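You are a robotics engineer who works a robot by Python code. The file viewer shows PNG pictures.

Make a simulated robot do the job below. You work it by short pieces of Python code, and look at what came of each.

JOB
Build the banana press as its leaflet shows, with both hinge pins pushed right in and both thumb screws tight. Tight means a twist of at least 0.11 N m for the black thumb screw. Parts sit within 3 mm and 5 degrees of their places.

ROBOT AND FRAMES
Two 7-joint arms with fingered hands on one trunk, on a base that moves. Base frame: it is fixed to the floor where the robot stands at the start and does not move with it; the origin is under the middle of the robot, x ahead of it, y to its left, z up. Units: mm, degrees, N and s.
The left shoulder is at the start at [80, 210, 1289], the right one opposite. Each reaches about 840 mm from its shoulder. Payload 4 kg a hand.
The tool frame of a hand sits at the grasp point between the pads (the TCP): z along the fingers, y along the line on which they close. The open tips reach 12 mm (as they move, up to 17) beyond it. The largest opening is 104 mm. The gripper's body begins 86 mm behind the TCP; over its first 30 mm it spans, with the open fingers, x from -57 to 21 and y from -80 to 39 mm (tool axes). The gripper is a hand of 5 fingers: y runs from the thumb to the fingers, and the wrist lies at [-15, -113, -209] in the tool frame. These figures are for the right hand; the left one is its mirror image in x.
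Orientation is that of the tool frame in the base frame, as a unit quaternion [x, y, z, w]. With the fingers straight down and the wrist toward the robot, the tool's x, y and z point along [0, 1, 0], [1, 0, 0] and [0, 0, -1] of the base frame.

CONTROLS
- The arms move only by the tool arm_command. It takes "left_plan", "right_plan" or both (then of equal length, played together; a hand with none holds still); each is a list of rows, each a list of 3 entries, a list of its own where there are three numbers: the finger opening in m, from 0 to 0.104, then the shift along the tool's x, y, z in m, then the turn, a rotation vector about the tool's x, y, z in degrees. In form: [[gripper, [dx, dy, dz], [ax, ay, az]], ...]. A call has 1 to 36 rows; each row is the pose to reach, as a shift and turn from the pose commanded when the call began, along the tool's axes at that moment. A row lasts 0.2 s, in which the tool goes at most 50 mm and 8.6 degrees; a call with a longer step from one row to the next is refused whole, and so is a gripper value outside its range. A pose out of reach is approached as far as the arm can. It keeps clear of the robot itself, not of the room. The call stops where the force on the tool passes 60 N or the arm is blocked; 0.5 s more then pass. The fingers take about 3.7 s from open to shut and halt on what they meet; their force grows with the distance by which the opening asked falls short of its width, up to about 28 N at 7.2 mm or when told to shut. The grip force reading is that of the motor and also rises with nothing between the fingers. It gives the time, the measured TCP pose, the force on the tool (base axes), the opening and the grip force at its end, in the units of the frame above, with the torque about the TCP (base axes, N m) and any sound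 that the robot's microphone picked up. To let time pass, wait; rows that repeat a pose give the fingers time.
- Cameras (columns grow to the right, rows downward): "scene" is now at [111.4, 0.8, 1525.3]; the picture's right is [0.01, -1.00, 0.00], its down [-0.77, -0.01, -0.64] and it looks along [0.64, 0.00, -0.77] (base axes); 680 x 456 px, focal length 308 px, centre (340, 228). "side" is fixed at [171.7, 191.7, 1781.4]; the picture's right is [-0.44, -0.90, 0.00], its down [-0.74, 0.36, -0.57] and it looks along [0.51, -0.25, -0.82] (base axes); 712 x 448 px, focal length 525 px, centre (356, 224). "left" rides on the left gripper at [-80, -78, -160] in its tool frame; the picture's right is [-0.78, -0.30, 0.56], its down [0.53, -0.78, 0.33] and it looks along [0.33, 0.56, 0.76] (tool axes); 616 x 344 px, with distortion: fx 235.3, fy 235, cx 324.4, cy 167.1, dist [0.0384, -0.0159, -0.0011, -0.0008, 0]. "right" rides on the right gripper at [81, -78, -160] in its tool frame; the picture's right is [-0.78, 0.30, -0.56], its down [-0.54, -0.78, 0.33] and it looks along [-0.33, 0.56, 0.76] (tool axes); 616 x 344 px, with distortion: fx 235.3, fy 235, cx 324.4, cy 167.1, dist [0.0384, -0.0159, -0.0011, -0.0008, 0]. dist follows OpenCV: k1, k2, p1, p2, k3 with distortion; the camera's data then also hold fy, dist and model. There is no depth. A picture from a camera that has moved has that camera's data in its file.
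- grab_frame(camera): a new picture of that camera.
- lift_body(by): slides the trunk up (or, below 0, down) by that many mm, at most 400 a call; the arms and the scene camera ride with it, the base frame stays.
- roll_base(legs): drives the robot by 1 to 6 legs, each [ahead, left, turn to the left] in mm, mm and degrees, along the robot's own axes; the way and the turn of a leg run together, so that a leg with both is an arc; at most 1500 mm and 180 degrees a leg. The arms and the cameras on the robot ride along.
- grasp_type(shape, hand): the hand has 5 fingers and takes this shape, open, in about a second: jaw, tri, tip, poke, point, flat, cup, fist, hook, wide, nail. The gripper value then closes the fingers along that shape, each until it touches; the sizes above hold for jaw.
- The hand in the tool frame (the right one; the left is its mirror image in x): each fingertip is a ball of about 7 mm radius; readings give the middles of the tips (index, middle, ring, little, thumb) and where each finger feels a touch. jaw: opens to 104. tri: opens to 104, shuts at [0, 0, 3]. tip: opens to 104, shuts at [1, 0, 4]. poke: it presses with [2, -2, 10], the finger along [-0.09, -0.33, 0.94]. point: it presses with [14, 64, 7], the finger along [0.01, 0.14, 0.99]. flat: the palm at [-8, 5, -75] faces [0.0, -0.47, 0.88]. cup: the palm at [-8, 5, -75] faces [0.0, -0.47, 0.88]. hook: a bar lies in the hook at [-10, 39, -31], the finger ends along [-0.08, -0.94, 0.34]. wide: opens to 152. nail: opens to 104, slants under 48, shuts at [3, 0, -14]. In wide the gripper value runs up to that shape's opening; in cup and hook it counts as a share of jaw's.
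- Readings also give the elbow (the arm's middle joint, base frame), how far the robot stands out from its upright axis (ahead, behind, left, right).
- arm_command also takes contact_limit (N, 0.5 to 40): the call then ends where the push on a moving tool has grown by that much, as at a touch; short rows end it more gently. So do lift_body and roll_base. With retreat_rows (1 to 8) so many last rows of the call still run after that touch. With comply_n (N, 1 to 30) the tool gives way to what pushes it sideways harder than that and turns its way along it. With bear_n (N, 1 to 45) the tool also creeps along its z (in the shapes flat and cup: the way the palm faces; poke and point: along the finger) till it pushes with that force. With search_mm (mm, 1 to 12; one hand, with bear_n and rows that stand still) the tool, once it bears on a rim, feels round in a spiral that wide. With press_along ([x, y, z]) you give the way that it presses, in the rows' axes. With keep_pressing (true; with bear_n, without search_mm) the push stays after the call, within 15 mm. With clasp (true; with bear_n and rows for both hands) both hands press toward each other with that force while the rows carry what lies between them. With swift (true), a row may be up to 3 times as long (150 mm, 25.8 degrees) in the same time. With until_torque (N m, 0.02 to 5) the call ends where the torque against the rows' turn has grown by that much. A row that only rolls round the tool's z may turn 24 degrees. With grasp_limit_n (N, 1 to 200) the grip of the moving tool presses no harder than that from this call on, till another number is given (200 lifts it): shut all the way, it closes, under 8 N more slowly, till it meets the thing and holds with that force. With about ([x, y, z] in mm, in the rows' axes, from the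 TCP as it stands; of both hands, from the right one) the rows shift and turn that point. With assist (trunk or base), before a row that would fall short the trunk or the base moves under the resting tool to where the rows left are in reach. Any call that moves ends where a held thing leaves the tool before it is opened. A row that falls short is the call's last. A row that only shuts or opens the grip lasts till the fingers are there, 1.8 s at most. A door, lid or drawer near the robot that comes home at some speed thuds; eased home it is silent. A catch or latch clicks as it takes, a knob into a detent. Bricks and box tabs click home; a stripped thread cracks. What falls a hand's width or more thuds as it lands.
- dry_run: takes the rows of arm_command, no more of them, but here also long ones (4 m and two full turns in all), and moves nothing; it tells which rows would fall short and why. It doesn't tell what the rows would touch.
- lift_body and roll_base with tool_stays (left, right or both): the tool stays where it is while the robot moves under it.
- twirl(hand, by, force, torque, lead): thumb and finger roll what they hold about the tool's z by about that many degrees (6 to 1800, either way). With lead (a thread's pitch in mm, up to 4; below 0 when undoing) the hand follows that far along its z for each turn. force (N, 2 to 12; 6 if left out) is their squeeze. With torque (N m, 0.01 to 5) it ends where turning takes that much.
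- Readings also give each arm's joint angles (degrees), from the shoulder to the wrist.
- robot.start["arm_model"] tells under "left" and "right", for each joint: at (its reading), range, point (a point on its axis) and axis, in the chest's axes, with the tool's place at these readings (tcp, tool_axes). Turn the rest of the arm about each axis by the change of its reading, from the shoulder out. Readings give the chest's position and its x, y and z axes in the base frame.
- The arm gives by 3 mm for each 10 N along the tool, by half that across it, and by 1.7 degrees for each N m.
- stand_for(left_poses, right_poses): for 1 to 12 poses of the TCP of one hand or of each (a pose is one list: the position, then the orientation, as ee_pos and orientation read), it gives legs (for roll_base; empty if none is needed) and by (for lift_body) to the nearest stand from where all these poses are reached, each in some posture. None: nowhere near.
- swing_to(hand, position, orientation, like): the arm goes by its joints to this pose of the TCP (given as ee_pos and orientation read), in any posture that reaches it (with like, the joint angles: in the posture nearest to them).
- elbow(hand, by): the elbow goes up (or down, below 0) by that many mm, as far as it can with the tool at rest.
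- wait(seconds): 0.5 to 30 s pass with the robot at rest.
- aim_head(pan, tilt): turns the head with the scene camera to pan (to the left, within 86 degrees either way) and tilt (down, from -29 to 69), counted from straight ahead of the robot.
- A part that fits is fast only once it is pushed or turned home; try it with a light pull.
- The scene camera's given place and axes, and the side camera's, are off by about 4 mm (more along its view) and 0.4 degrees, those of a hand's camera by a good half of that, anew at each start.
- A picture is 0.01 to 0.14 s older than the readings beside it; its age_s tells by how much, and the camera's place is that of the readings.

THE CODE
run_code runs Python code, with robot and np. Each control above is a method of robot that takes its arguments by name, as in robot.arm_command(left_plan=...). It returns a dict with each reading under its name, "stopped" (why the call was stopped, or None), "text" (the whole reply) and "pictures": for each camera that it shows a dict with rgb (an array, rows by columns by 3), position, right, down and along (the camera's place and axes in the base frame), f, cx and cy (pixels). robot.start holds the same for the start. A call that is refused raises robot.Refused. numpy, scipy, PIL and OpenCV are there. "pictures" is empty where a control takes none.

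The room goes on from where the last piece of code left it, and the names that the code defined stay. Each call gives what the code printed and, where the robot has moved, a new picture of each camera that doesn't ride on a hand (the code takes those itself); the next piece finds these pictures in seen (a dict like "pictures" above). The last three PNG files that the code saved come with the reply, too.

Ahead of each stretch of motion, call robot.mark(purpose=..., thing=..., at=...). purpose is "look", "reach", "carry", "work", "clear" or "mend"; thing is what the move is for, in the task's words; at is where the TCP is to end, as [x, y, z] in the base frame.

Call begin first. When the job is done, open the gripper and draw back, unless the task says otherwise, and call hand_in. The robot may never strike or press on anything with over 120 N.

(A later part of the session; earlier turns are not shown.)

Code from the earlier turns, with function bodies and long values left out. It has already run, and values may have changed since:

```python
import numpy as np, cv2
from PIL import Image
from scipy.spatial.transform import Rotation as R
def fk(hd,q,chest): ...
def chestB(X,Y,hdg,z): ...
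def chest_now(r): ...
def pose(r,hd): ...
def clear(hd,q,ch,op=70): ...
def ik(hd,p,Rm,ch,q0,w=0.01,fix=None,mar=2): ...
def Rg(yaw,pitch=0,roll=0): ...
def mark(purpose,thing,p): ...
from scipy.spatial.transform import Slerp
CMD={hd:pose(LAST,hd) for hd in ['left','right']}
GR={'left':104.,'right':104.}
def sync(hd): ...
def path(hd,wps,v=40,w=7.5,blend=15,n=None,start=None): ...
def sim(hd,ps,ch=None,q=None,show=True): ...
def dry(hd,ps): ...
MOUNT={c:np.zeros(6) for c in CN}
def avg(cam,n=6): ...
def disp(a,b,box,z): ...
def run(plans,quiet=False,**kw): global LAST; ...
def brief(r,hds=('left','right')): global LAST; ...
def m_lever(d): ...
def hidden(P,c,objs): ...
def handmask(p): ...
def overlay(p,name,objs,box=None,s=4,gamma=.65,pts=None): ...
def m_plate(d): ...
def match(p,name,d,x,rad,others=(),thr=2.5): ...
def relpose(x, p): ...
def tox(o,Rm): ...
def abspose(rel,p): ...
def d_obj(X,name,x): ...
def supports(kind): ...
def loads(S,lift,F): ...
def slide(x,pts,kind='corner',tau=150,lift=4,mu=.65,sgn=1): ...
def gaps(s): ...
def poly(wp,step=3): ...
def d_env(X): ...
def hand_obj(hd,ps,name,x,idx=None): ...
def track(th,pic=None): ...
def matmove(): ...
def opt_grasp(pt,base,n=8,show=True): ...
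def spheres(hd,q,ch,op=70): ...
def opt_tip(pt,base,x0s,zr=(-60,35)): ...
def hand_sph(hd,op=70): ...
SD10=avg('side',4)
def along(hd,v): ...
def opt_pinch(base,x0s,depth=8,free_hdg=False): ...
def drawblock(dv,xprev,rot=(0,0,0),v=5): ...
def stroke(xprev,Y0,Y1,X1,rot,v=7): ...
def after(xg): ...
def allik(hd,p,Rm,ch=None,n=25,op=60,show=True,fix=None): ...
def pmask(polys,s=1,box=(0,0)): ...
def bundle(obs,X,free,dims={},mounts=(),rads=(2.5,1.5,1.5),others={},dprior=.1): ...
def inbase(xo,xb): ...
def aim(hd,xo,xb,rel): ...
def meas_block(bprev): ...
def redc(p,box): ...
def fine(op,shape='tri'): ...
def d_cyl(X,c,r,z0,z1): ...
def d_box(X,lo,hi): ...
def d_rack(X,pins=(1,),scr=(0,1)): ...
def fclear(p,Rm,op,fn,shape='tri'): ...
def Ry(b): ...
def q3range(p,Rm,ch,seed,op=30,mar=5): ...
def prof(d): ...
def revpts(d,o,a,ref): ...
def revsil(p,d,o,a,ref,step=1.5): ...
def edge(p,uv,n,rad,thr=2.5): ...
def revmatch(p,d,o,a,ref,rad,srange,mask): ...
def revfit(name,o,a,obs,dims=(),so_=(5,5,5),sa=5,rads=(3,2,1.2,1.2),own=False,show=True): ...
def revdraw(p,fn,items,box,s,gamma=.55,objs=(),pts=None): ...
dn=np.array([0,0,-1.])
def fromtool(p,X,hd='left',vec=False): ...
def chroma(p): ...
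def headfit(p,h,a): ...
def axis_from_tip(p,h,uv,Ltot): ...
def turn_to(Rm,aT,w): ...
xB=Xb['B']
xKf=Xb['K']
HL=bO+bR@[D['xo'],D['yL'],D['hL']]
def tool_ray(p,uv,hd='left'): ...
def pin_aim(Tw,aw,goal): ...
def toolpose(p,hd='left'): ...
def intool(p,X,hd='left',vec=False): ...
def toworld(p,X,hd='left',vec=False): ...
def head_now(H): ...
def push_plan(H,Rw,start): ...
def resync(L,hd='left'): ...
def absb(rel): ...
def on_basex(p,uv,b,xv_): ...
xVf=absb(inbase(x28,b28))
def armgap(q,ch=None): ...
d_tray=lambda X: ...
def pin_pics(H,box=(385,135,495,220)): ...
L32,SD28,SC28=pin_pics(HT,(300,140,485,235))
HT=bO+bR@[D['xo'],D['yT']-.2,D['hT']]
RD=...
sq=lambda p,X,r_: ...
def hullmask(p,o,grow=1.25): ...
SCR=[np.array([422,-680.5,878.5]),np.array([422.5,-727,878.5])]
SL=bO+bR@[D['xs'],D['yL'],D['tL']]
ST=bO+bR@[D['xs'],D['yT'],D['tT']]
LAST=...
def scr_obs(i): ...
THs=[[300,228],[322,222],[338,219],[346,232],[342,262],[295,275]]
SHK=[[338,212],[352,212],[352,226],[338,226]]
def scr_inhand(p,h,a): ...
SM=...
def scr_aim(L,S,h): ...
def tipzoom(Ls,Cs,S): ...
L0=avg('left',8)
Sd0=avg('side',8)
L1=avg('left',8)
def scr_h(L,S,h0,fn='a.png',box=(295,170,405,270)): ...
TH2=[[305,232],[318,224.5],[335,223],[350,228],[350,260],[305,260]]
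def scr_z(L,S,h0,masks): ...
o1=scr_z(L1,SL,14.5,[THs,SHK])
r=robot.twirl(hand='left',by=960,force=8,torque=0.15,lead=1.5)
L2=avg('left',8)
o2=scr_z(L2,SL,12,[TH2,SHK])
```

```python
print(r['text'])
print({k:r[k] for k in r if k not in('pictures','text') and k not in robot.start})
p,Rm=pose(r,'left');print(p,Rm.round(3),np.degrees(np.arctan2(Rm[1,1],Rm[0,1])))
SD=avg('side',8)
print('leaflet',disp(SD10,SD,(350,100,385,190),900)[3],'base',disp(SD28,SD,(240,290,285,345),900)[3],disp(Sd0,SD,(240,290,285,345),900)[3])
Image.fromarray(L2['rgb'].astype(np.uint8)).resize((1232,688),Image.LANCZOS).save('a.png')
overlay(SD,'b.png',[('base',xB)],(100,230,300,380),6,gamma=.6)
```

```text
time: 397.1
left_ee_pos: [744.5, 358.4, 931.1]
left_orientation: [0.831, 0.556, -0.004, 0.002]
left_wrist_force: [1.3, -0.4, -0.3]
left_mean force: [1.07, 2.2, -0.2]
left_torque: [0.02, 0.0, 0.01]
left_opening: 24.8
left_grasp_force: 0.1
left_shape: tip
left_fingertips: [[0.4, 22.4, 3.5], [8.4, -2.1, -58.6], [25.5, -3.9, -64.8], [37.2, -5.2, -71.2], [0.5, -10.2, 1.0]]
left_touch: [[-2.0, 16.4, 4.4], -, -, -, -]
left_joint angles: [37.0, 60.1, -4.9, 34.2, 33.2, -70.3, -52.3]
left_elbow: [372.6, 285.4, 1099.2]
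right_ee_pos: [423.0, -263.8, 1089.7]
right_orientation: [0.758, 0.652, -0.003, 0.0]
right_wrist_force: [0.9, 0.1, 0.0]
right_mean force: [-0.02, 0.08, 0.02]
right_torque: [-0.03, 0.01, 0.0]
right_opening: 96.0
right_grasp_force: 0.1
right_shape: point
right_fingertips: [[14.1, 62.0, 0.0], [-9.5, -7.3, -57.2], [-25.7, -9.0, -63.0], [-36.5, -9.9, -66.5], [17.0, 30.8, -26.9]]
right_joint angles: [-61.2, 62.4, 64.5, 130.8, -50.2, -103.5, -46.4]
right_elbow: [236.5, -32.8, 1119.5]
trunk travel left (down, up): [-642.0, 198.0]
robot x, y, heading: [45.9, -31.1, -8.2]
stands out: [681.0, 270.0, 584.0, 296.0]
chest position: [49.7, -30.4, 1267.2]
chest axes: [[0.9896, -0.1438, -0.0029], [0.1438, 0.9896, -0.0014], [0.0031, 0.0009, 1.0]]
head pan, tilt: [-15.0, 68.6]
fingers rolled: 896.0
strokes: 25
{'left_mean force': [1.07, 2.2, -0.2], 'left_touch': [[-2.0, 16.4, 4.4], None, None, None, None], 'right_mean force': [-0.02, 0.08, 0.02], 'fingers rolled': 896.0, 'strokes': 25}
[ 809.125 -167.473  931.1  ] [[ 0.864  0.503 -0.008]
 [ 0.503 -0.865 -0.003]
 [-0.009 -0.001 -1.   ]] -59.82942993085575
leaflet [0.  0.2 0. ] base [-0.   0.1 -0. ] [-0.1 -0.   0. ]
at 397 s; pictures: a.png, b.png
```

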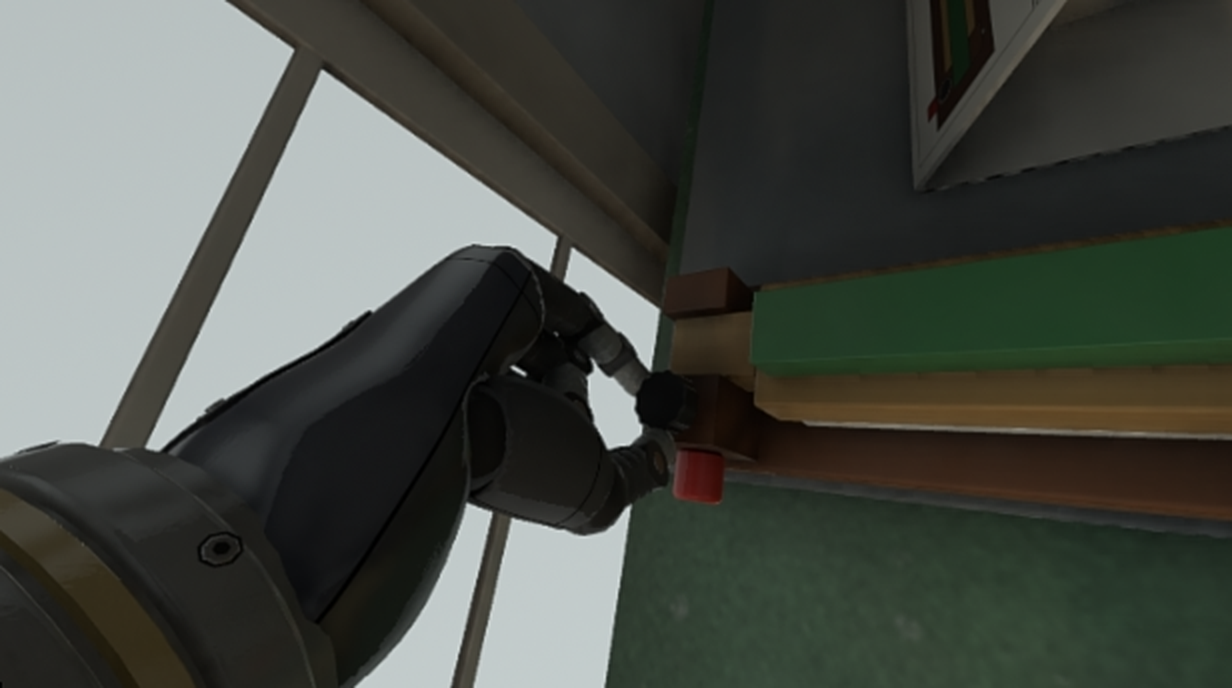

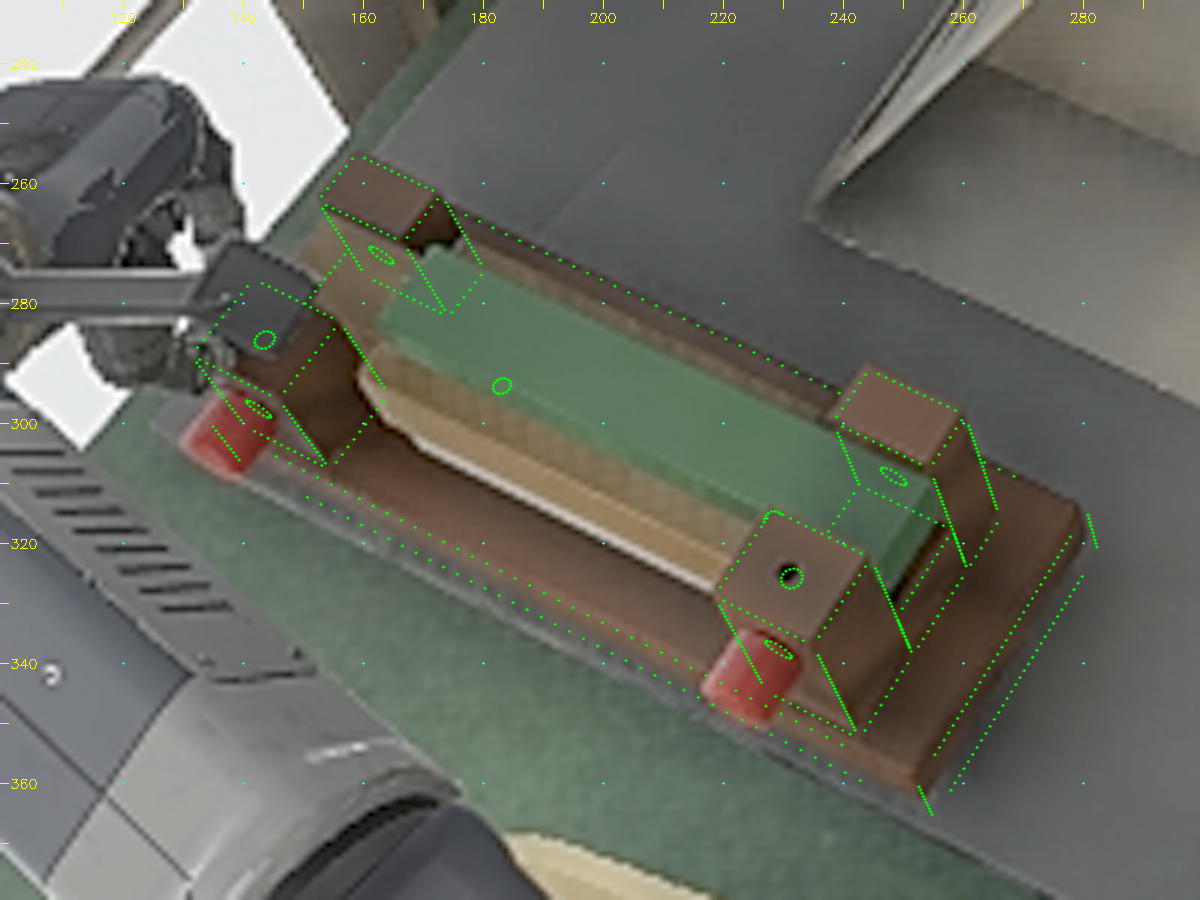

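```python
d=robot.dry_run(left_plan=[[0.04,[0,0,0],[0,0,0]]]);print(d['text'])
d=robot.dry_run(left_plan=[[0.04,[0,0,0],[0,0,a]] for a in (4,8,12,16,20,24)]);print(d['text'])
print([ (j['range']) for j in robot.start['arm_model']['left']['joints']] if 'joints' in robot.start['arm_model']['left'] else robot.start['arm_model']['left'].keys())
print(toolpose(L2)[0],CMD['left'][0])
```

```text
every row is in reach
left fingertips at the last pose, as now bent (base frame): [[763.0, 350.0, 928.0], [744.0, 367.0, 990.0], [749.0, 384.0, 996.0], [753.0, 395.0, 1002.0], [734.0, 363.0, 930.0]]
left hand would fall short: row 6 (row 6: joint 4 at its end (1 is at the shoulder); short by 1.0 mm and 3.0 degrees; the last pose is in reach with the trunk moved by -50.0 mm; with assist the robot looks for a place from which the rows are in reach)
left fingertips at the last pose, as now bent (base frame): [[758.0, 343.0, 928.0], [748.0, 366.0, 990.0], [759.0, 379.0, 996.0], [767.0, 388.0, 1002.0], [737.0, 367.0, 930.0]]
dict_keys(['at', 'range', 'point', 'axis', 'slides', 'tcp', 'tool_axes'])
[ 808.916 -167.554  930.556] [ 809.125 -167.473  931.1  ]
at 397 s; pictures: scene, side
```

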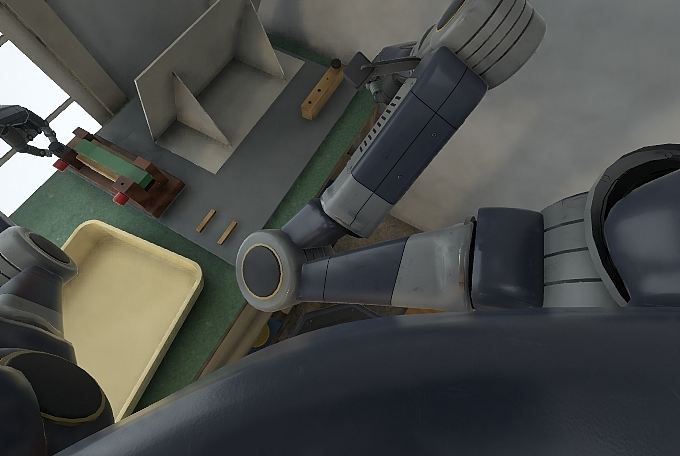

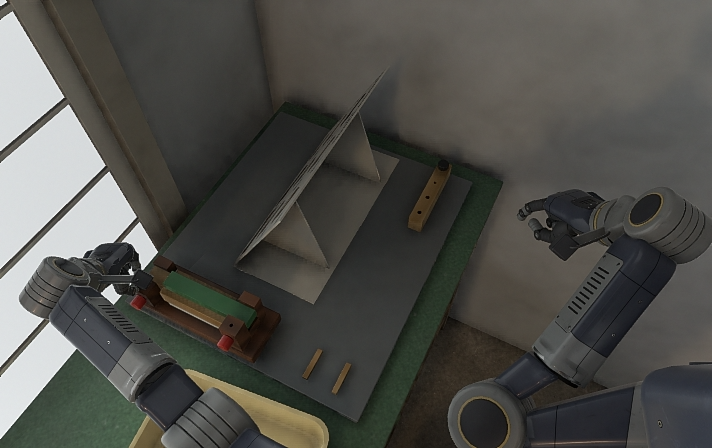

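```python
h_now=intool(L2,o2);hT=np.array([-0.3,-0.6,4.2])
p0,R0_=CMD['left'];Hw=p0+R0_@h_now
ps=[];N=11
fr=np.r_[0.0,0.04,np.linspace(0.13,0.94,8),1.0];ft=np.r_[0.12,0.4,0.7,0.9,np.ones(7)];fz=np.linspace(0,1,N)
sl=Slerp([0,1],R.from_matrix([R0_,Rg(5)]))
for i in range(N):
    Rm=sl(fr[i]).as_matrix();h=h_now+(hT-h_now)*np.array([ft[i],ft[i],fz[i]]);ps.append((Hw-Rm@h,Rm,[30,35][i] if i<2 else 36))
sim('left',ps);dry('left',ps)
mark('mend','first thumb screw',ps[-1][0])
r=run({'left':ps})
L3=avg('left',8);scr_h(L3,SL,12,'a.png');o3=scr_z(L3,SL,12,[TH2,SHK])
revdraw(L3,'a.png',[('scr',o3,dn)],(295,170,405,270),10,objs=[('base',xB)],gamma=.5);print(r['left_fingertips'])
```

```text
sim rows 11 err 0.1 clear(stand,wall,rwall,bench) [107.  41. 510.  86.] q end [ 25.  51.  -7.  50. -14. -69.  34.]
dry: every row is in reach
left fingertips at the last pose, as now bent (base frame): [[762.0, 364.0, 925.0], [739.0, 354.0, 987.0], [726.0, 365.0, 993.0], [717.0, 373.0, 999.0], [738.0, 343.0, 927.0]]
  off left [-0.5  0.9  1.6] [-0.2 -0.6  0.1]
t 399.7 stopped: None | chest [  20.6  -54.4 1267.2] -45.7
  left [ 805.3 -175.8  929.4] F [ 0.3 -0.1  0.1] T [-0.02 -0.02  0.03] op 35.7 gf 0.0 q [ 25.  50.  -7.  52. -14. -69.  33.] elb [ 427.  -38. 1062.]
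n [118, 166, 49] rms 0.301
  {}
scr [ 804.97 -177.21  923.27] [ 0. -0. -1.] +- [0.12 0.13 0.26 0.1  0.1 ] n 43 rms 0.49 {}
 head [ 0.01 -0.01 12.27] in tool [-1.17 -0.89  5.33]
[[0.0, 25.4, 3.4], [8.8, -3.6, -47.5], [25.1, -7.1, -55.2], [36.2, -7.8, -61.5], [0.3, -25.3, 3.0]]
at 400 s; pictures: scene, side, a.png
```

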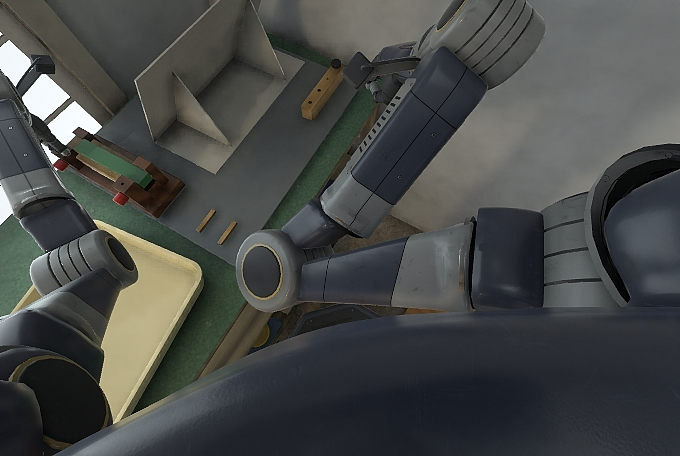

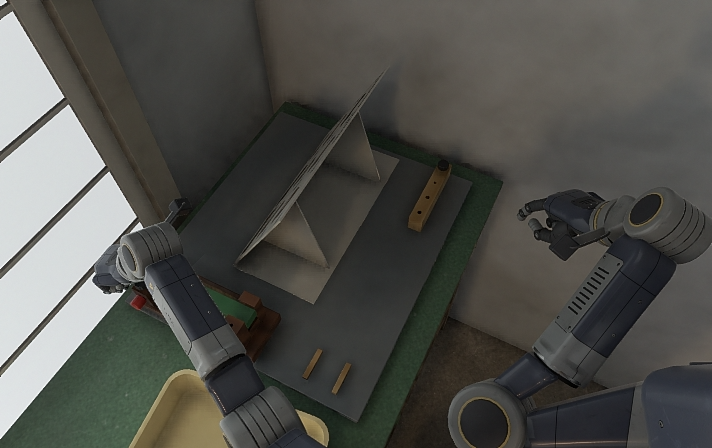

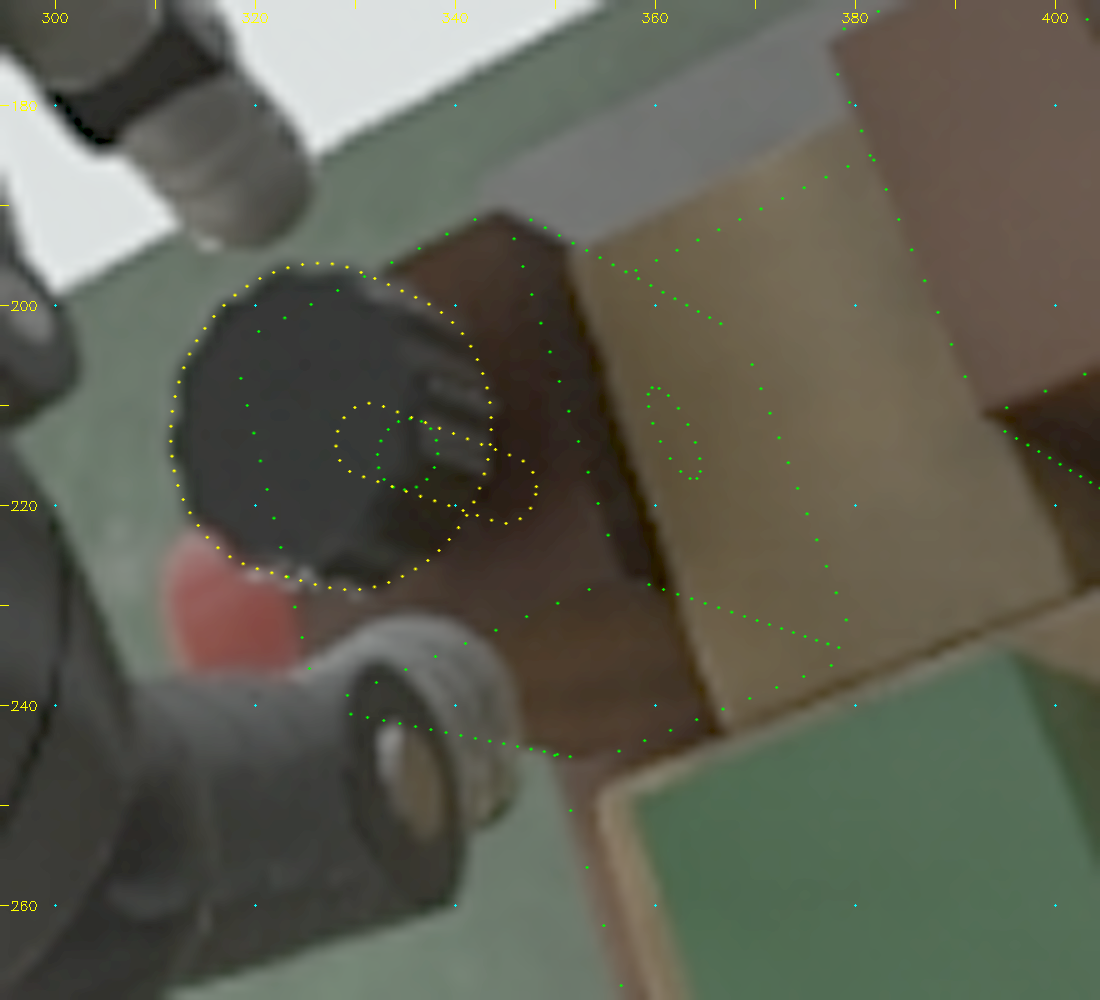

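```python
p0,R0_=CMD['left'];p1=p0+R0_@np.array([-1.0,-0.3,1.4])
mark('work','first thumb screw',p1)
r=run({'left':[(p1,R0_,31),(p1,R0_,14),(p1,R0_,14)]})
print(r['left_fingertips'],r.get('left_touch'))
L4=avg('left',8)
print([np.round(robot.grab_frame(camera='left').get('left_torque',[np.nan]),2) for i in range(5)])
scr_h(L4,SL,12.2,'a.png')
```

```text
off left [-0.4  1.9  0.9] [ 0.  -0.5 -0.2]
t 401.1 stopped: None | chest [  20.3  -53.9 1267.7] -45.7
  left [ 805.2 -175.8  927.3] F [-0.7  1.  -0.2] T [ 0.01 -0.03  0.08] op 20.5 gf 27.1 q [ 25.  50.  -7.  52. -14. -69.  33.] elb [ 427.  -38. 1062.]
   left_mean force : [-0.62 -0.    0.61]
   left_touch : [[-1.5, 11.5, 2.0], None, None, None, [-1.3, -12.6, 2.4]]
[[-2.3, 15.6, 3.1], [8.7, -3.0, -53.8], [23.3, -7.6, -62.1], [35.4, -8.3, -67.1], [-1.4, -16.2, 1.8]] [[-1.5, 11.5, 2.0], None, None, None, [-1.3, -12.6, 2.4]]
[array([nan]), array([nan]), array([nan]), array([nan]), array([nan])]
n [119, 168, 47] rms 0.297
  {}
at 401 s; pictures: scene, side, a.png
```

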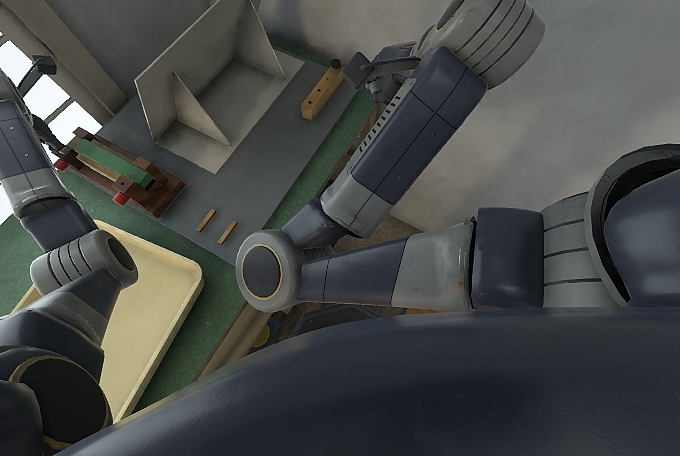

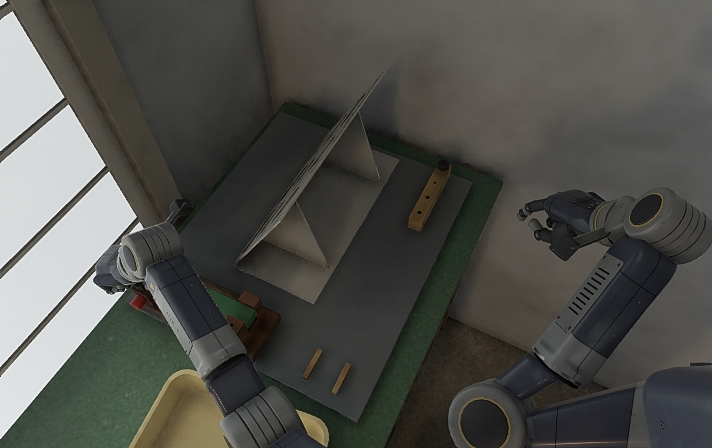

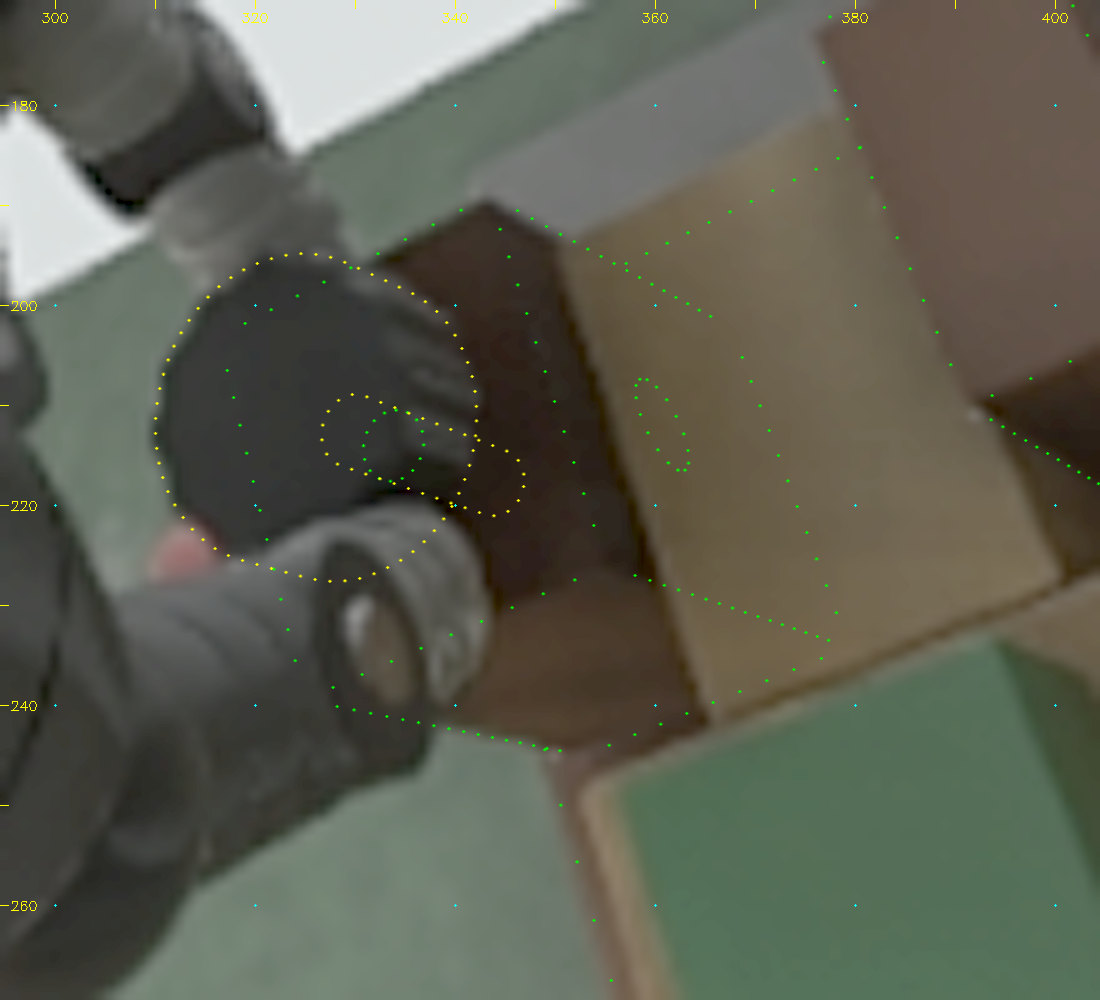

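```python
def twist(deg,step,ut,c=(-1.2,-0.5,0),lead=1.25):
    p0,R0_=CMD['left'];c=np.array(c,float);ps=[]
    for a in np.arange(step,deg+1e-6,step):
        Rm=R0_@R.from_rotvec([0,0,np.radians(a)]).as_matrix();ps.append((p0+R0_@c-Rm@c+R0_[:,2]*lead*a/360,Rm,GR['left']))
    r=run({'left':ps},until_torque=ut);Rm=pose(r,'left')[1]
    print('turned',np.degrees(R.from_matrix(R0_.T@Rm).as_rotvec()).round(1),r['left_fingertips'][0],r['left_fingertips'][4]);print(r['text'][-250:]);return r
r=twist(36,1.5,0.11)
L5=avg('left',8);scr_h(L5,SL,12.2,'a.png')
```

```text
off left [-1.   1.8 -0. ] [ 0.2 -0.1 20.9]
t 405.3 stopped: stopped in row 11 (left hand): the torque grew by the amount asked; the commanded pose is now the measured one | chest [  20.   -53.8 1267.6] -45.7
  left [ 805.2 -176.4  926.3] F [-2.2  0.2  1.7] T [ 0.02 -0.    0.16] op 20.3 gf 23.7 q [ 28.  49.  -7.  53.  -3. -66.  14.] elb [ 426.  -25. 1055.]
   left_touch : [[-1.2, 11.3, 3.8], None, None, None, [-0.1, -11.6, 3.5]]
   stopped in row 11 (left hand) : the torque grew by the amount asked; the commanded pose is now the measured one
turned [-0.   0.3 15.1] [-2.3, 15.6, 3.1] [-1.3, -17.5, 2.0]
.6, -30.6, 1267.6]
chest axes: [[0.9896, -0.1437, -0.0021], [0.1437, 0.9896, -0.0009], [0.0022, 0.0006, 1.0]]
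head pan, tilt: [-15.0, 68.6]
stopped in row 11 (left hand): the torque grew by the amount asked; the commanded pose is now the measured one
n [112, 150, 41] rms 0.378
  {}
at 405 s; pictures: scene, side, a.png
```

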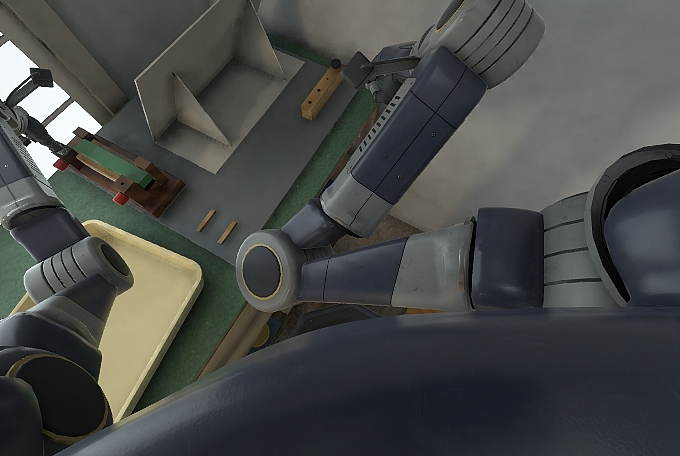

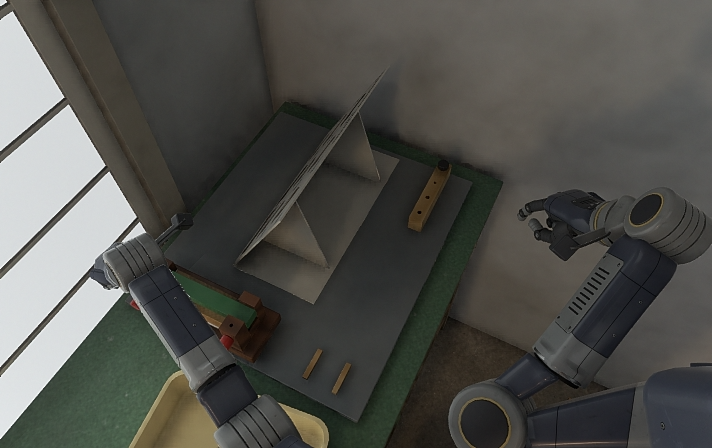

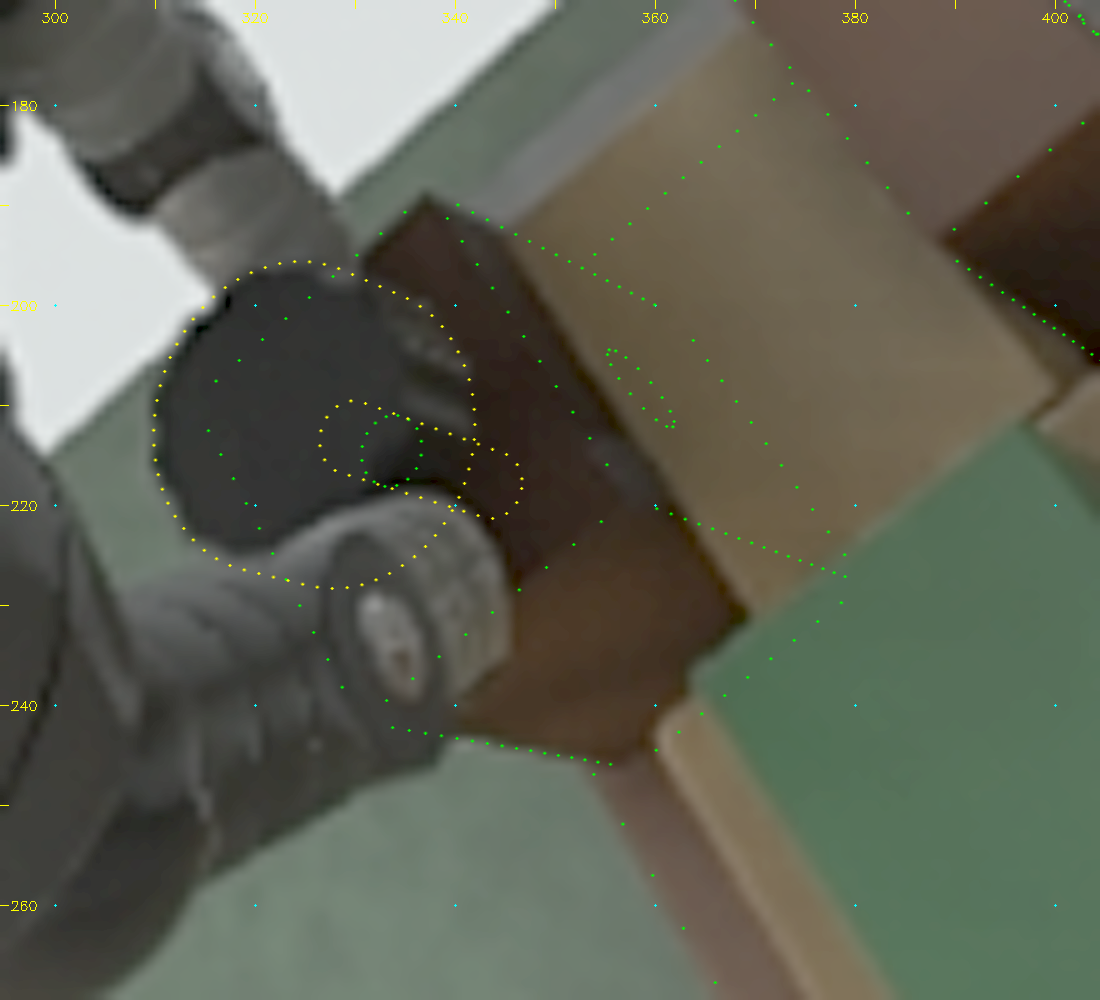

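```python
g=robot.grab_frame(camera='left');print([k for k in g if k!='pictures']);print(g['text'][:300])
T=[]
for i in range(3):
    w=robot.wait(seconds=0.5);T.append(w['left_torque'])
print(np.array(T),w['left_mean force'],w['left_grasp_force']);brief(w,['left'])
ims=[]
for p in (L3,L4,L5):
    overlay(p,'c.png',[],(305,190,350,235),14,gamma=.4);ims.append(np.array(Image.open('c.png')))
Image.fromarray(np.hstack(ims)).save('c.png')
```

```text
['stopped', 'text', 'taken']
taken
[[-0.02  0.01  0.16]
 [ 0.    0.03  0.23]
 [ 0.    0.01  0.18]] [-1.59, -1.68, 0.7] 24.1
t 406.8 stopped: None | chest [  20.1  -54.1 1267.6] -45.7
  left [ 805.2 -176.7  926.3] F [-2.1 -0.5  0.6] T [0.01 0.01 0.18] op 20.2 gf 24.1 q [ 28.  49.  -7.  53.  -3. -66.  14.] elb [ 426.  -25. 1055.]
   left_mean force : [-2.28 -0.37  0.7 ]
   left_touch : [[-0.9, 11.4, 2.9], None, None, None, [-0.9, -12.5, 3.0]]
at 407 s; pictures: scene, side, c.png
```

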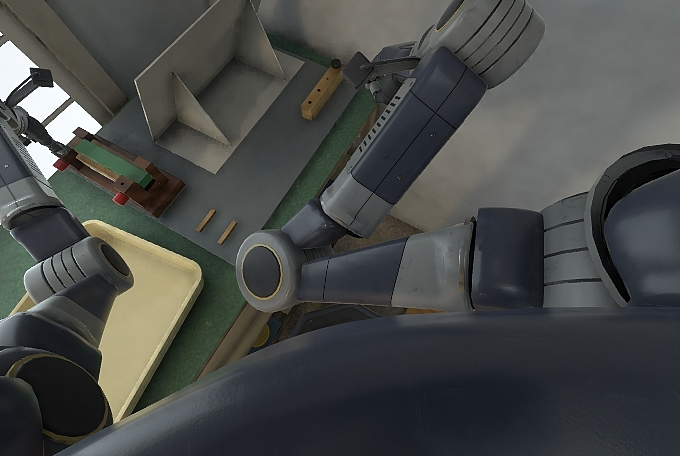

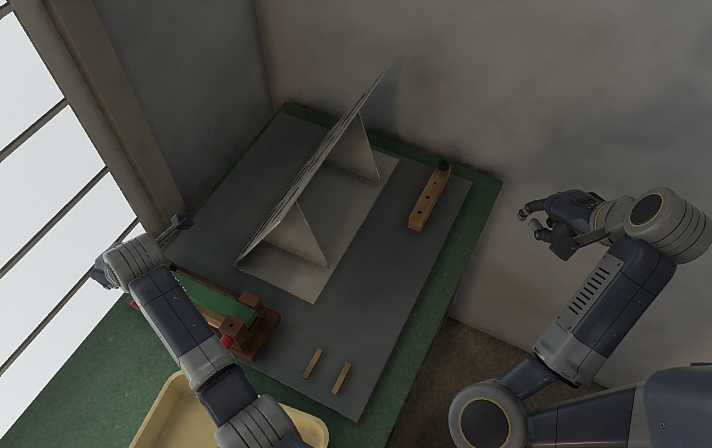

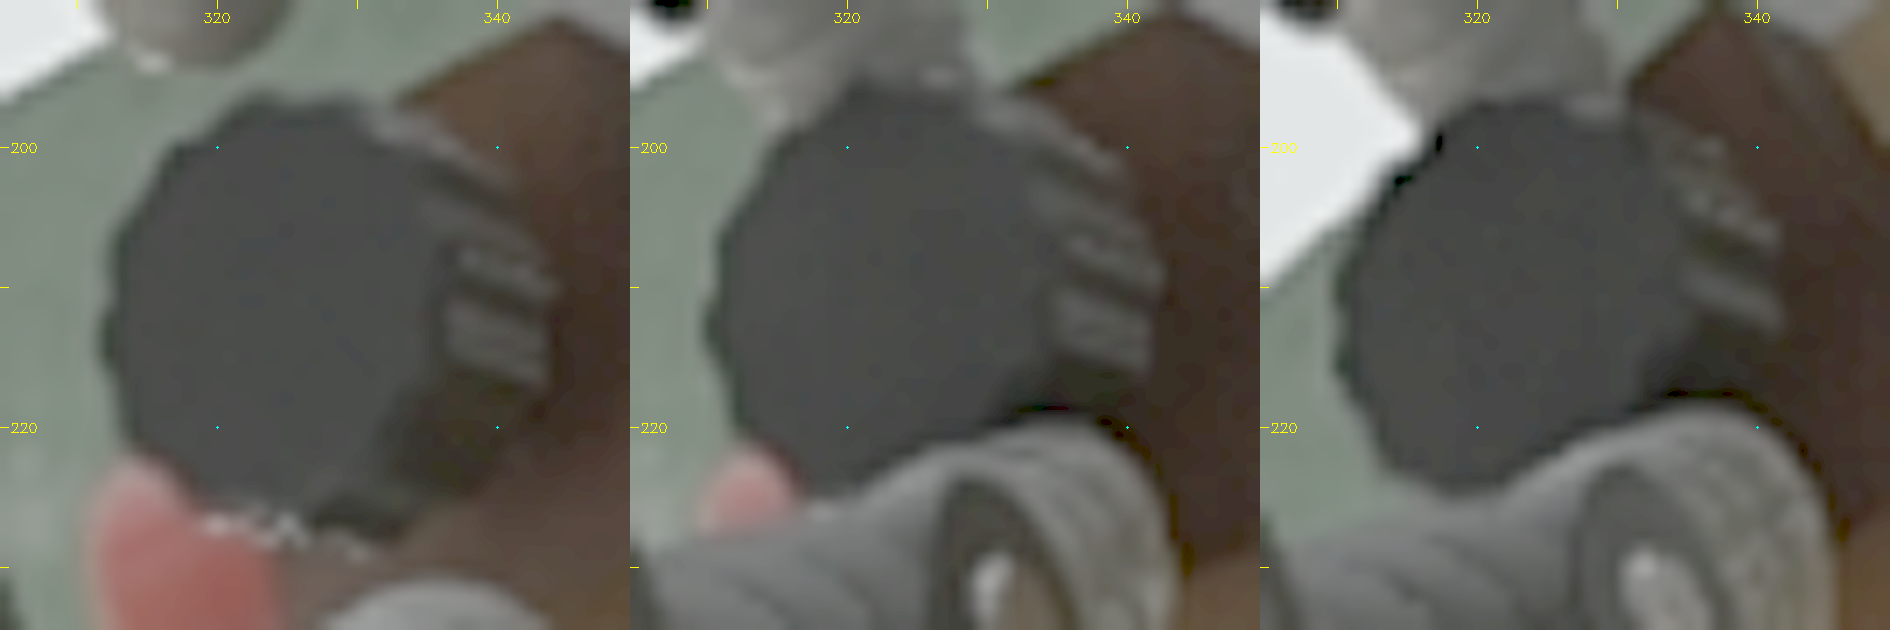

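```python
print('HL',HL.round(1),'HT',HT.round(1),'SL',SL.round(1),'ST',ST.round(1),{k:v for k,v in RD.items() if k!='scr'})
print(MOUNT,SCR)
ch=chest_now(LAST);qr=np.array(LAST['right_joint angles']);sync('right');print(CMD['right'][0],np.degrees(np.arctan2(CMD['right'][1][1,1],CMD['right'][1][0,1])))
for nm,P,yaws in (('rack',SCR[1]+[0,0,4.7],(-70,-55,-45,-35,-20,0)),('ST',ST+[0,0,20],(-45,-30,-15,0,15,30,45))):
    for y in yaws:
        ps=path('right',[(P,Rg(y),36)]);Q,c,e=sim('right',ps,show=False);print(nm,y,'err',round(e,1),Q[-1].round(),c[-1].round(),c.min(0).round())
print(np.array(robot.start['arm_model']['right']['range']))
```

```text
HL [ 804.9 -162.9  889. ] HT [ 605.  -163.6  913. ] SL [ 805.  -177.2  911. ] ST [ 604.9 -177.9  934.5] {'pin': {'R': np.float64(10.637538226218778), 'H': np.float64(10.578243549612688), 'b': 2.0, 'r': 4.0, 'L': 84.5, 'c': 6.0, 'rt': 2.4}}
{'scene': array([-4.739,  2.411, -0.911,  0.1  , -0.026,  0.406]), 'side': array([-0.045,  2.703, -1.77 , -0.29 , -0.11 , -0.116]), 'left': array([3.673, 0.323, 2.491, 0.06 , 0.19 , 0.048]), 'right': array([ 1.611, -0.857, -2.29 ,  0.075, -0.334, -0.165])} [array([ 421.046, -678.252,  881.715]), array([ 421.1  , -723.271,  881.492])]
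[ 175.354 -466.262 1089.9  ] -45.99864612979984
rack -70 err 1.7 [ -7.  72.  52.   3. -77. -43.  43.] [ 76. 402.  21.  51.] [ 76. 402.  21.  51.]
rack -55 err 0.5 [ -8.  70.  58.  11. -63. -40.  12.] [103. 424.  27.  50.] [103. 424.  27.  50.]
rack -45 err 0.5 [ -6.  70.  60.  10. -54. -39.  -6.] [112. 417.  23.  50.] [112. 417.  23.  50.]
rack -35 err 0.8 [ -2.  72.  61.   5. -46. -39. -21.] [101. 412.  21.  51.] [101. 412.  21.  51.]
rack -20 err 9.6 [  2.  73.  63.   3. -36. -42. -44.] [ 85. 411.  27.  54.] [ 85. 411.  27.  54.]
rack 0 err 29.0 [  4.  73.  65.   3. -28. -49. -69.] [ 76. 419.  46.  58.] [ 76. 419.  46.  58.]
ST -45 err 12.9 [-60.  79.  46.   3. -81. -61.  69.] [ 74. 254. 502. 122.] [ 52. 254. 291. 122.]
ST -30 err 0.6 [-60.  78.  47.   6. -74. -55.  50.] [ 73. 239. 502. 119.] [ 52. 239. 290. 119.]
ST -15 err 0.2 [-63.  74.  52.  19. -62. -51.  22.] [ 73. 235. 502. 119.] [ 45. 235. 290. 119.]
ST 0 err 0.2 [-61.  73.  55.  22. -50. -50.  -3.] [ 77. 237. 502. 119.] [ 40. 237. 290. 119.]
ST 15 err 0.2 [-57.  75.  56.  18. -39. -51. -25.] [ 72. 243. 502. 119.] [ 38. 243. 290. 119.]
ST 30 err 0.8 [-48.  79.  56.   3. -32. -50. -41.] [ 53. 253. 502. 119.] [ 39. 253. 290. 119.]
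ST 45 err 14.9 [-46.  79.  58.   3. -26. -54. -59.] [ 42. 263. 498. 122.] [ 35. 263. 290. 122.]
[[-107.  107.]
 [ -66.  124.]
 [-147.  147.]
 [   2.  147.]
 [-164.  164.]
 [-115.  115.]
 [-172.  172.]]
at 407 s; pictures: none, as the robot has not moved
```

```python
print('shoulders',fk('right',qr,ch)[2][0].round(),fk('left',LAST['left_joint angles'],ch)[2][0].round())
for dz in (-80,-140):
    c2=(ch[0]+[0,0,dz],ch[1])
    for nm,P,yaws in (('rack',SCR[1]+[0,0,4.7],(-55,-45,-35)),('ST',ST+[0,0,20],(-30,-15,0,15)),('ST+',ST+[0,0,60],(0,))):
        for y in yaws:
            ps=path('right',[(P,Rg(y),36)],start=(CMD['right'][0]+[0,0,dz],CMD['right'][1]));Q,c,e=sim('right',ps,c2,show=False);print(dz,nm,y,'err',round(e,1),Q[-1].round(),c[-1].round(),c.min(0).round())
ql=np.array(LAST['left_joint angles'])
for hdg in (-85,-90):
    c2=chestB(20,-54,hdg,1267)
    for y in (-50,-60,-70):
        q,e=ik('left',SCR[1]+[0,0,4.7],Rg(y),c2,[34,80,-50,30,30,-50,20],w=.02);print('left',hdg,y,round(e,1),q.round(),clear('left',q,c2,36).min(0).round(),armgap(q,c2).round())
```

```text
shoulders [ -76. -256. 1338.] [ 224.   38. 1338.]
-80 rack -55 err 0.2 [-15.  74.  60.  26. -58. -51.   2.] [102. 424.  26.  50.] [102. 424.  26.  50.]
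-80 rack -45 err 0.2 [-13.  74.  62.  26. -50. -51. -13.] [112. 417.  23.  50.] [112. 417.  23.  50.]
-80 rack -35 err 0.2 [-10.  75.  63.  23. -44. -52. -27.] [101. 411.  21.  50.] [101. 411.  21.  50.]
-80 ST -30 err 0.3 [-63.  82.  47.  16. -70. -64.  41.] [ 73. 239. 502. 119.] [ 54. 239. 290. 119.]
-80 ST -15 err 0.2 [-65.  79.  50.  26. -59. -60.  17.] [ 73. 235. 502. 119.] [ 49. 235. 290. 119.]
-80 ST 0 err 0.1 [-63.  79.  53.  28. -49. -60.  -6.] [ 77. 237. 502. 119.] [ 45. 237. 290. 119.]
-80 ST 15 err 0.2 [-59.  80.  55.  25. -39. -61. -25.] [ 72. 243. 502. 119.] [ 42. 243. 290. 119.]
-80 ST+ 0 err 0.1 [-63.  83.  52.  29. -49. -64.  -5.] [ 79. 237. 502. 159.] [ 34. 237. 291. 159.]
-140 rack -55 err 0.2 [-16.  79.  59.  30. -57. -58.   0.] [102. 424.  26.  50.] [102. 424.  26.  50.]
-140 rack -45 err 0.2 [-14.  79.  60.  30. -50. -58. -14.] [112. 417.  23.  50.] [111. 417.  23.  50.]
-140 rack -35 err 0.2 [-11.  80.  62.  27. -44. -60. -27.] [101. 411.  21.  50.] [101. 411.  21.  50.]
-140 ST -30 err 0.3 [-63.  88.  45.  15. -69. -69.  39.] [ 73. 239. 502. 119.] [ 56. 239. 291. 115.]
-140 ST -15 err 0.2 [-64.  85.  48.  25. -59. -66.  16.] [ 73. 235. 502. 119.] [ 50. 235. 291. 115.]
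-140 ST 0 err 0.1 [-63.  85.  51.  28. -49. -65.  -5.] [ 77. 237. 502. 119.] [ 48. 237. 291. 115.]
-140 ST 15 err 0.2 [-59.  86.  53.  25. -40. -66. -23.] [ 72. 243. 502. 119.] [ 47. 243. 291. 115.]
-140 ST+ 0 err 0.2 [-62.  89.  50.  26. -50. -69.  -4.] [ 79. 237. 502. 159.] [ 39. 237. 291. 119.]
left -85 -50 0.0 [ 25.  60. -56.  37.  19. -58.  50.] [ 96. 418.  33.  44.] 135.0
left -85 -60 0.0 [ 28.  60. -55.  39.  24. -54.  37.] [ 98. 417.  29.  44.] 136.0
left -85 -70 0.0 [ 30.  59. -55.  39.  32. -50.  22.] [101. 417.  27.  44.] 138.0
left -90 -50 0.0 [ 34.  57. -55.  44.  17. -61.  49.] [ 96. 418.  33.  44.] 140.0
left -90 -60 0.0 [ 37.  57. -55.  46.  22. -56.  36.] [ 98. 417.  29.  44.] 142.0
left -90 -70 0.0 [ 39.  57. -55.  46.  30. -53.  22.] [101. 417.  27.  44.] 143.0
at 407 s; pictures: none, as the robot has not moved
```

```python
sync('left');p0,R0_=CMD['left']
for hdg in (-85,):
    c2=chestB(20,-54,hdg,1267)
    q,e=ik('left',SCR[1]+[0,0,4.7],Rg(-55),c2,[34,60,-50,40,20,-55,40],w=.02)
    for ymid,yend in ((-60,-40),(-80,-50),(-80,-65),(-90,-80)):
        G=SCR[1]+[0,0,4.7]
        ps=path('left',[(G+[0,0,45],Rg(-55)),([430,-560,970],Rg((ymid-55)/2)),([440,-330,985],Rg(ymid)),([500,-205,990],Rg(ymid)),(ST+[0,0,50],Rg(yend)),(ST+[0,0,17],Rg(yend)),(ST+[0,0,17],Rg(yend-35))],start=(G,Rg(-55)),blend=40)
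        ps=[(a,b,20) for a,b,_ in ps]
        Q,c,e=sim('left',ps,c2,q)
        for i in range(0,len(ps),3): print('   ',ps[i][0].round(),Q[i].round(),c[i].round(),fk('left',Q[i],c2)[2][3].round(),armgap(Q[i],c2).round())
```

```text
sim rows 24 err 0.2 clear(stand,wall,rwall,bench) [ 56. 246.  34.  64.] q end [ 106.   26.  -18.   96.   46. -106.  -60.]
    [ 421. -723.  906.] [ 26.  60. -52.  41.  19. -59.  42.] [102. 417.  34.  64.] [ 381. -321. 1107.] 136.0
    [ 426. -632.  953.] [ 44.  50. -55.  75.  18. -76.  39.] [ 96. 412. 125. 111.] [ 416. -247. 1068.] 143.0
    [ 432. -516.  973.] [ 65.  38. -59. 102.  17. -87.  30.] [ 81. 406. 241. 131.] [ 406. -157. 1024.] 146.0
    [ 437. -397.  981.] [ 92.  20. -64. 123.  17. -94.   9.] [ 73. 401. 359.  93.] [329. -84. 983.] 138.0
    [ 462. -284.  987.] [ 106.    5.  -43.  132.   26. -103.  -25.] [ 56. 379. 472.  86.] [242. -96. 967.] 110.0
    [ 531. -198.  988.] [ 106.   13.  -20.  123.   36. -108.  -36.] [ 83. 320. 560.  81.] [279. -89. 971.] 124.0
    [ 605. -178.  959.] [105.  17. -19. 110.  29. -96. -31.] [ 92. 249. 585.  85.] [300. -82. 975.] 132.0
    [ 605. -178.  952.] [ 106.   23.  -18.  101.   42. -102.  -52.] [ 85. 246. 577.  93.] [326. -71. 983.] 139.0
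sim rows 26 err 6.7 clear(stand,wall,rwall,bench) [ 52. 246.  34.  63.] q end [ 106.   30.  -19.   91.   50. -110.  -68.]
    [ 421. -723.  905.] [ 26.  60. -52.  41.  19. -59.  42.] [102. 417.  34.  63.] [ 381. -321. 1107.] 136.0
    [ 426. -636.  952.] [ 45.  51. -55.  74.  21. -73.  33.] [ 96. 412. 119. 110.] [ 419. -245. 1069.] 144.0
    [ 432. -523.  972.] [ 67.  39. -59. 100.  26. -82.  17.] [ 82. 406. 231. 130.] [ 414. -153. 1029.] 148.0
    [ 437. -408.  980.] [ 94.  26. -62. 118.  32. -91.  -5.] [ 74. 402. 346. 103.] [354. -77. 993.] 143.0
    [ 456. -296.  986.] [ 106.   13.  -43.  126.   41. -107.  -35.] [ 55. 384. 457.  82.] [278. -82. 971.] 125.0
    [ 510. -207.  989.] [ 106.   16.  -20.  119.   47. -114.  -51.] [ 79. 341. 544.  84.] [293. -83. 974.] 130.0
    [ 584. -183.  984.] [ 105.   21.  -17.  111.   39. -105.  -40.] [ 81. 267. 574.  91.] [320. -76. 981.] 137.0
    [ 605. -178.  952.] [ 106.   21.  -17.  103.   40. -101.  -48.] [ 86. 246. 578.  91.] [320. -74. 981.] 137.0
    [ 605. -178.  952.] [ 106.   29.  -18.   93.   49. -109.  -65.] [ 86. 248. 576. 105.] [352. -61. 995.] 145.0
sim rows 24 err 6.9 clear(stand,wall,rwall,bench) [ 52. 232.  34.  64.] q end [ 106.   35.  -22.   84.   55. -114.  -78.]
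    [ 421. -723.  906.] [ 26.  60. -52.  41.  19. -59.  42.] [102. 417.  34.  64.] [ 381. -321. 1107.] 136.0
    [ 426. -632.  953.] [ 46.  50. -55.  75.  21. -74.  32.] [ 96. 411. 123. 111.] [ 419. -242. 1068.] 144.0
    [ 432. -516.  973.] [ 69.  39. -59. 101.  26. -83.  16.] [ 81. 406. 238. 131.] [ 412. -147. 1026.] 148.0
    [ 437. -397.  981.] [ 96.  24. -63. 120.  33. -92.  -7.] [ 74. 401. 356. 100.] [346. -73. 990.] 142.0
    [ 462. -284.  987.] [ 106.   13.  -39.  125.   42. -109.  -38.] [ 52. 379. 470.  82.] [278. -83. 971.] 125.0
    [ 531. -198.  988.] [ 106.   19.  -18.  115.   48. -114.  -51.] [ 82. 320. 555.  88.] [309. -77. 978.] 135.0
    [ 605. -178.  959.] [ 106.   25.  -17.  100.   43. -104.  -53.] [ 84. 246. 577.  97.] [334. -68. 987.] 140.0
    [ 605. -178.  952.] [ 106.   31.  -19.   89.   51. -111.  -71.] [ 87. 250. 576. 110.] [ 363.  -57. 1001.] 147.0
sim rows 24 err 19.5 clear(stand,wall,rwall,bench) [ 51. 201.  34.  64.] q end [ 106.   41.  -31.   76.   60. -114.  -88.]
    [ 421. -723.  906.] [ 26.  60. -52.  41.  19. -59.  42.] [102. 417.  34.  64.] [ 381. -321. 1107.] 136.0
    [ 426. -632.  953.] [ 47.  50. -55.  75.  23. -73.  29.] [ 95. 411. 123. 111.] [ 421. -239. 1068.] 145.0
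    [ 432. -516.  973.] [ 70.  39. -59. 100.  31. -81.  10.] [ 81. 406. 238. 131.] [ 416. -144. 1029.] 148.0
    [ 437. -397.  981.] [ 97.  27. -62. 117.  41. -91. -15.] [ 72. 403. 356. 106.] [358. -69. 996.] 145.0
    [ 462. -284.  987.] [ 106.   16.  -39.  122.   49. -111.  -44.] [ 53. 381. 471.  85.] [297. -76. 975.] 133.0
    [ 531. -198.  988.] [ 106.   21.  -20.  110.   51. -114.  -59.] [ 73. 320. 547.  91.] [318. -73. 981.] 137.0
    [ 605. -178.  959.] [ 106.   30.  -19.   93.   50. -110.  -64.] [ 85. 248. 576. 107.] [356. -59. 997.] 146.0
    [ 605. -178.  952.] [ 106.   36.  -24.   82.   56. -114.  -81.] [ 89. 224. 577. 108.] [ 385.  -46. 1015.] 148.0
at 407 s; pictures: none, as the robot has not moved
```

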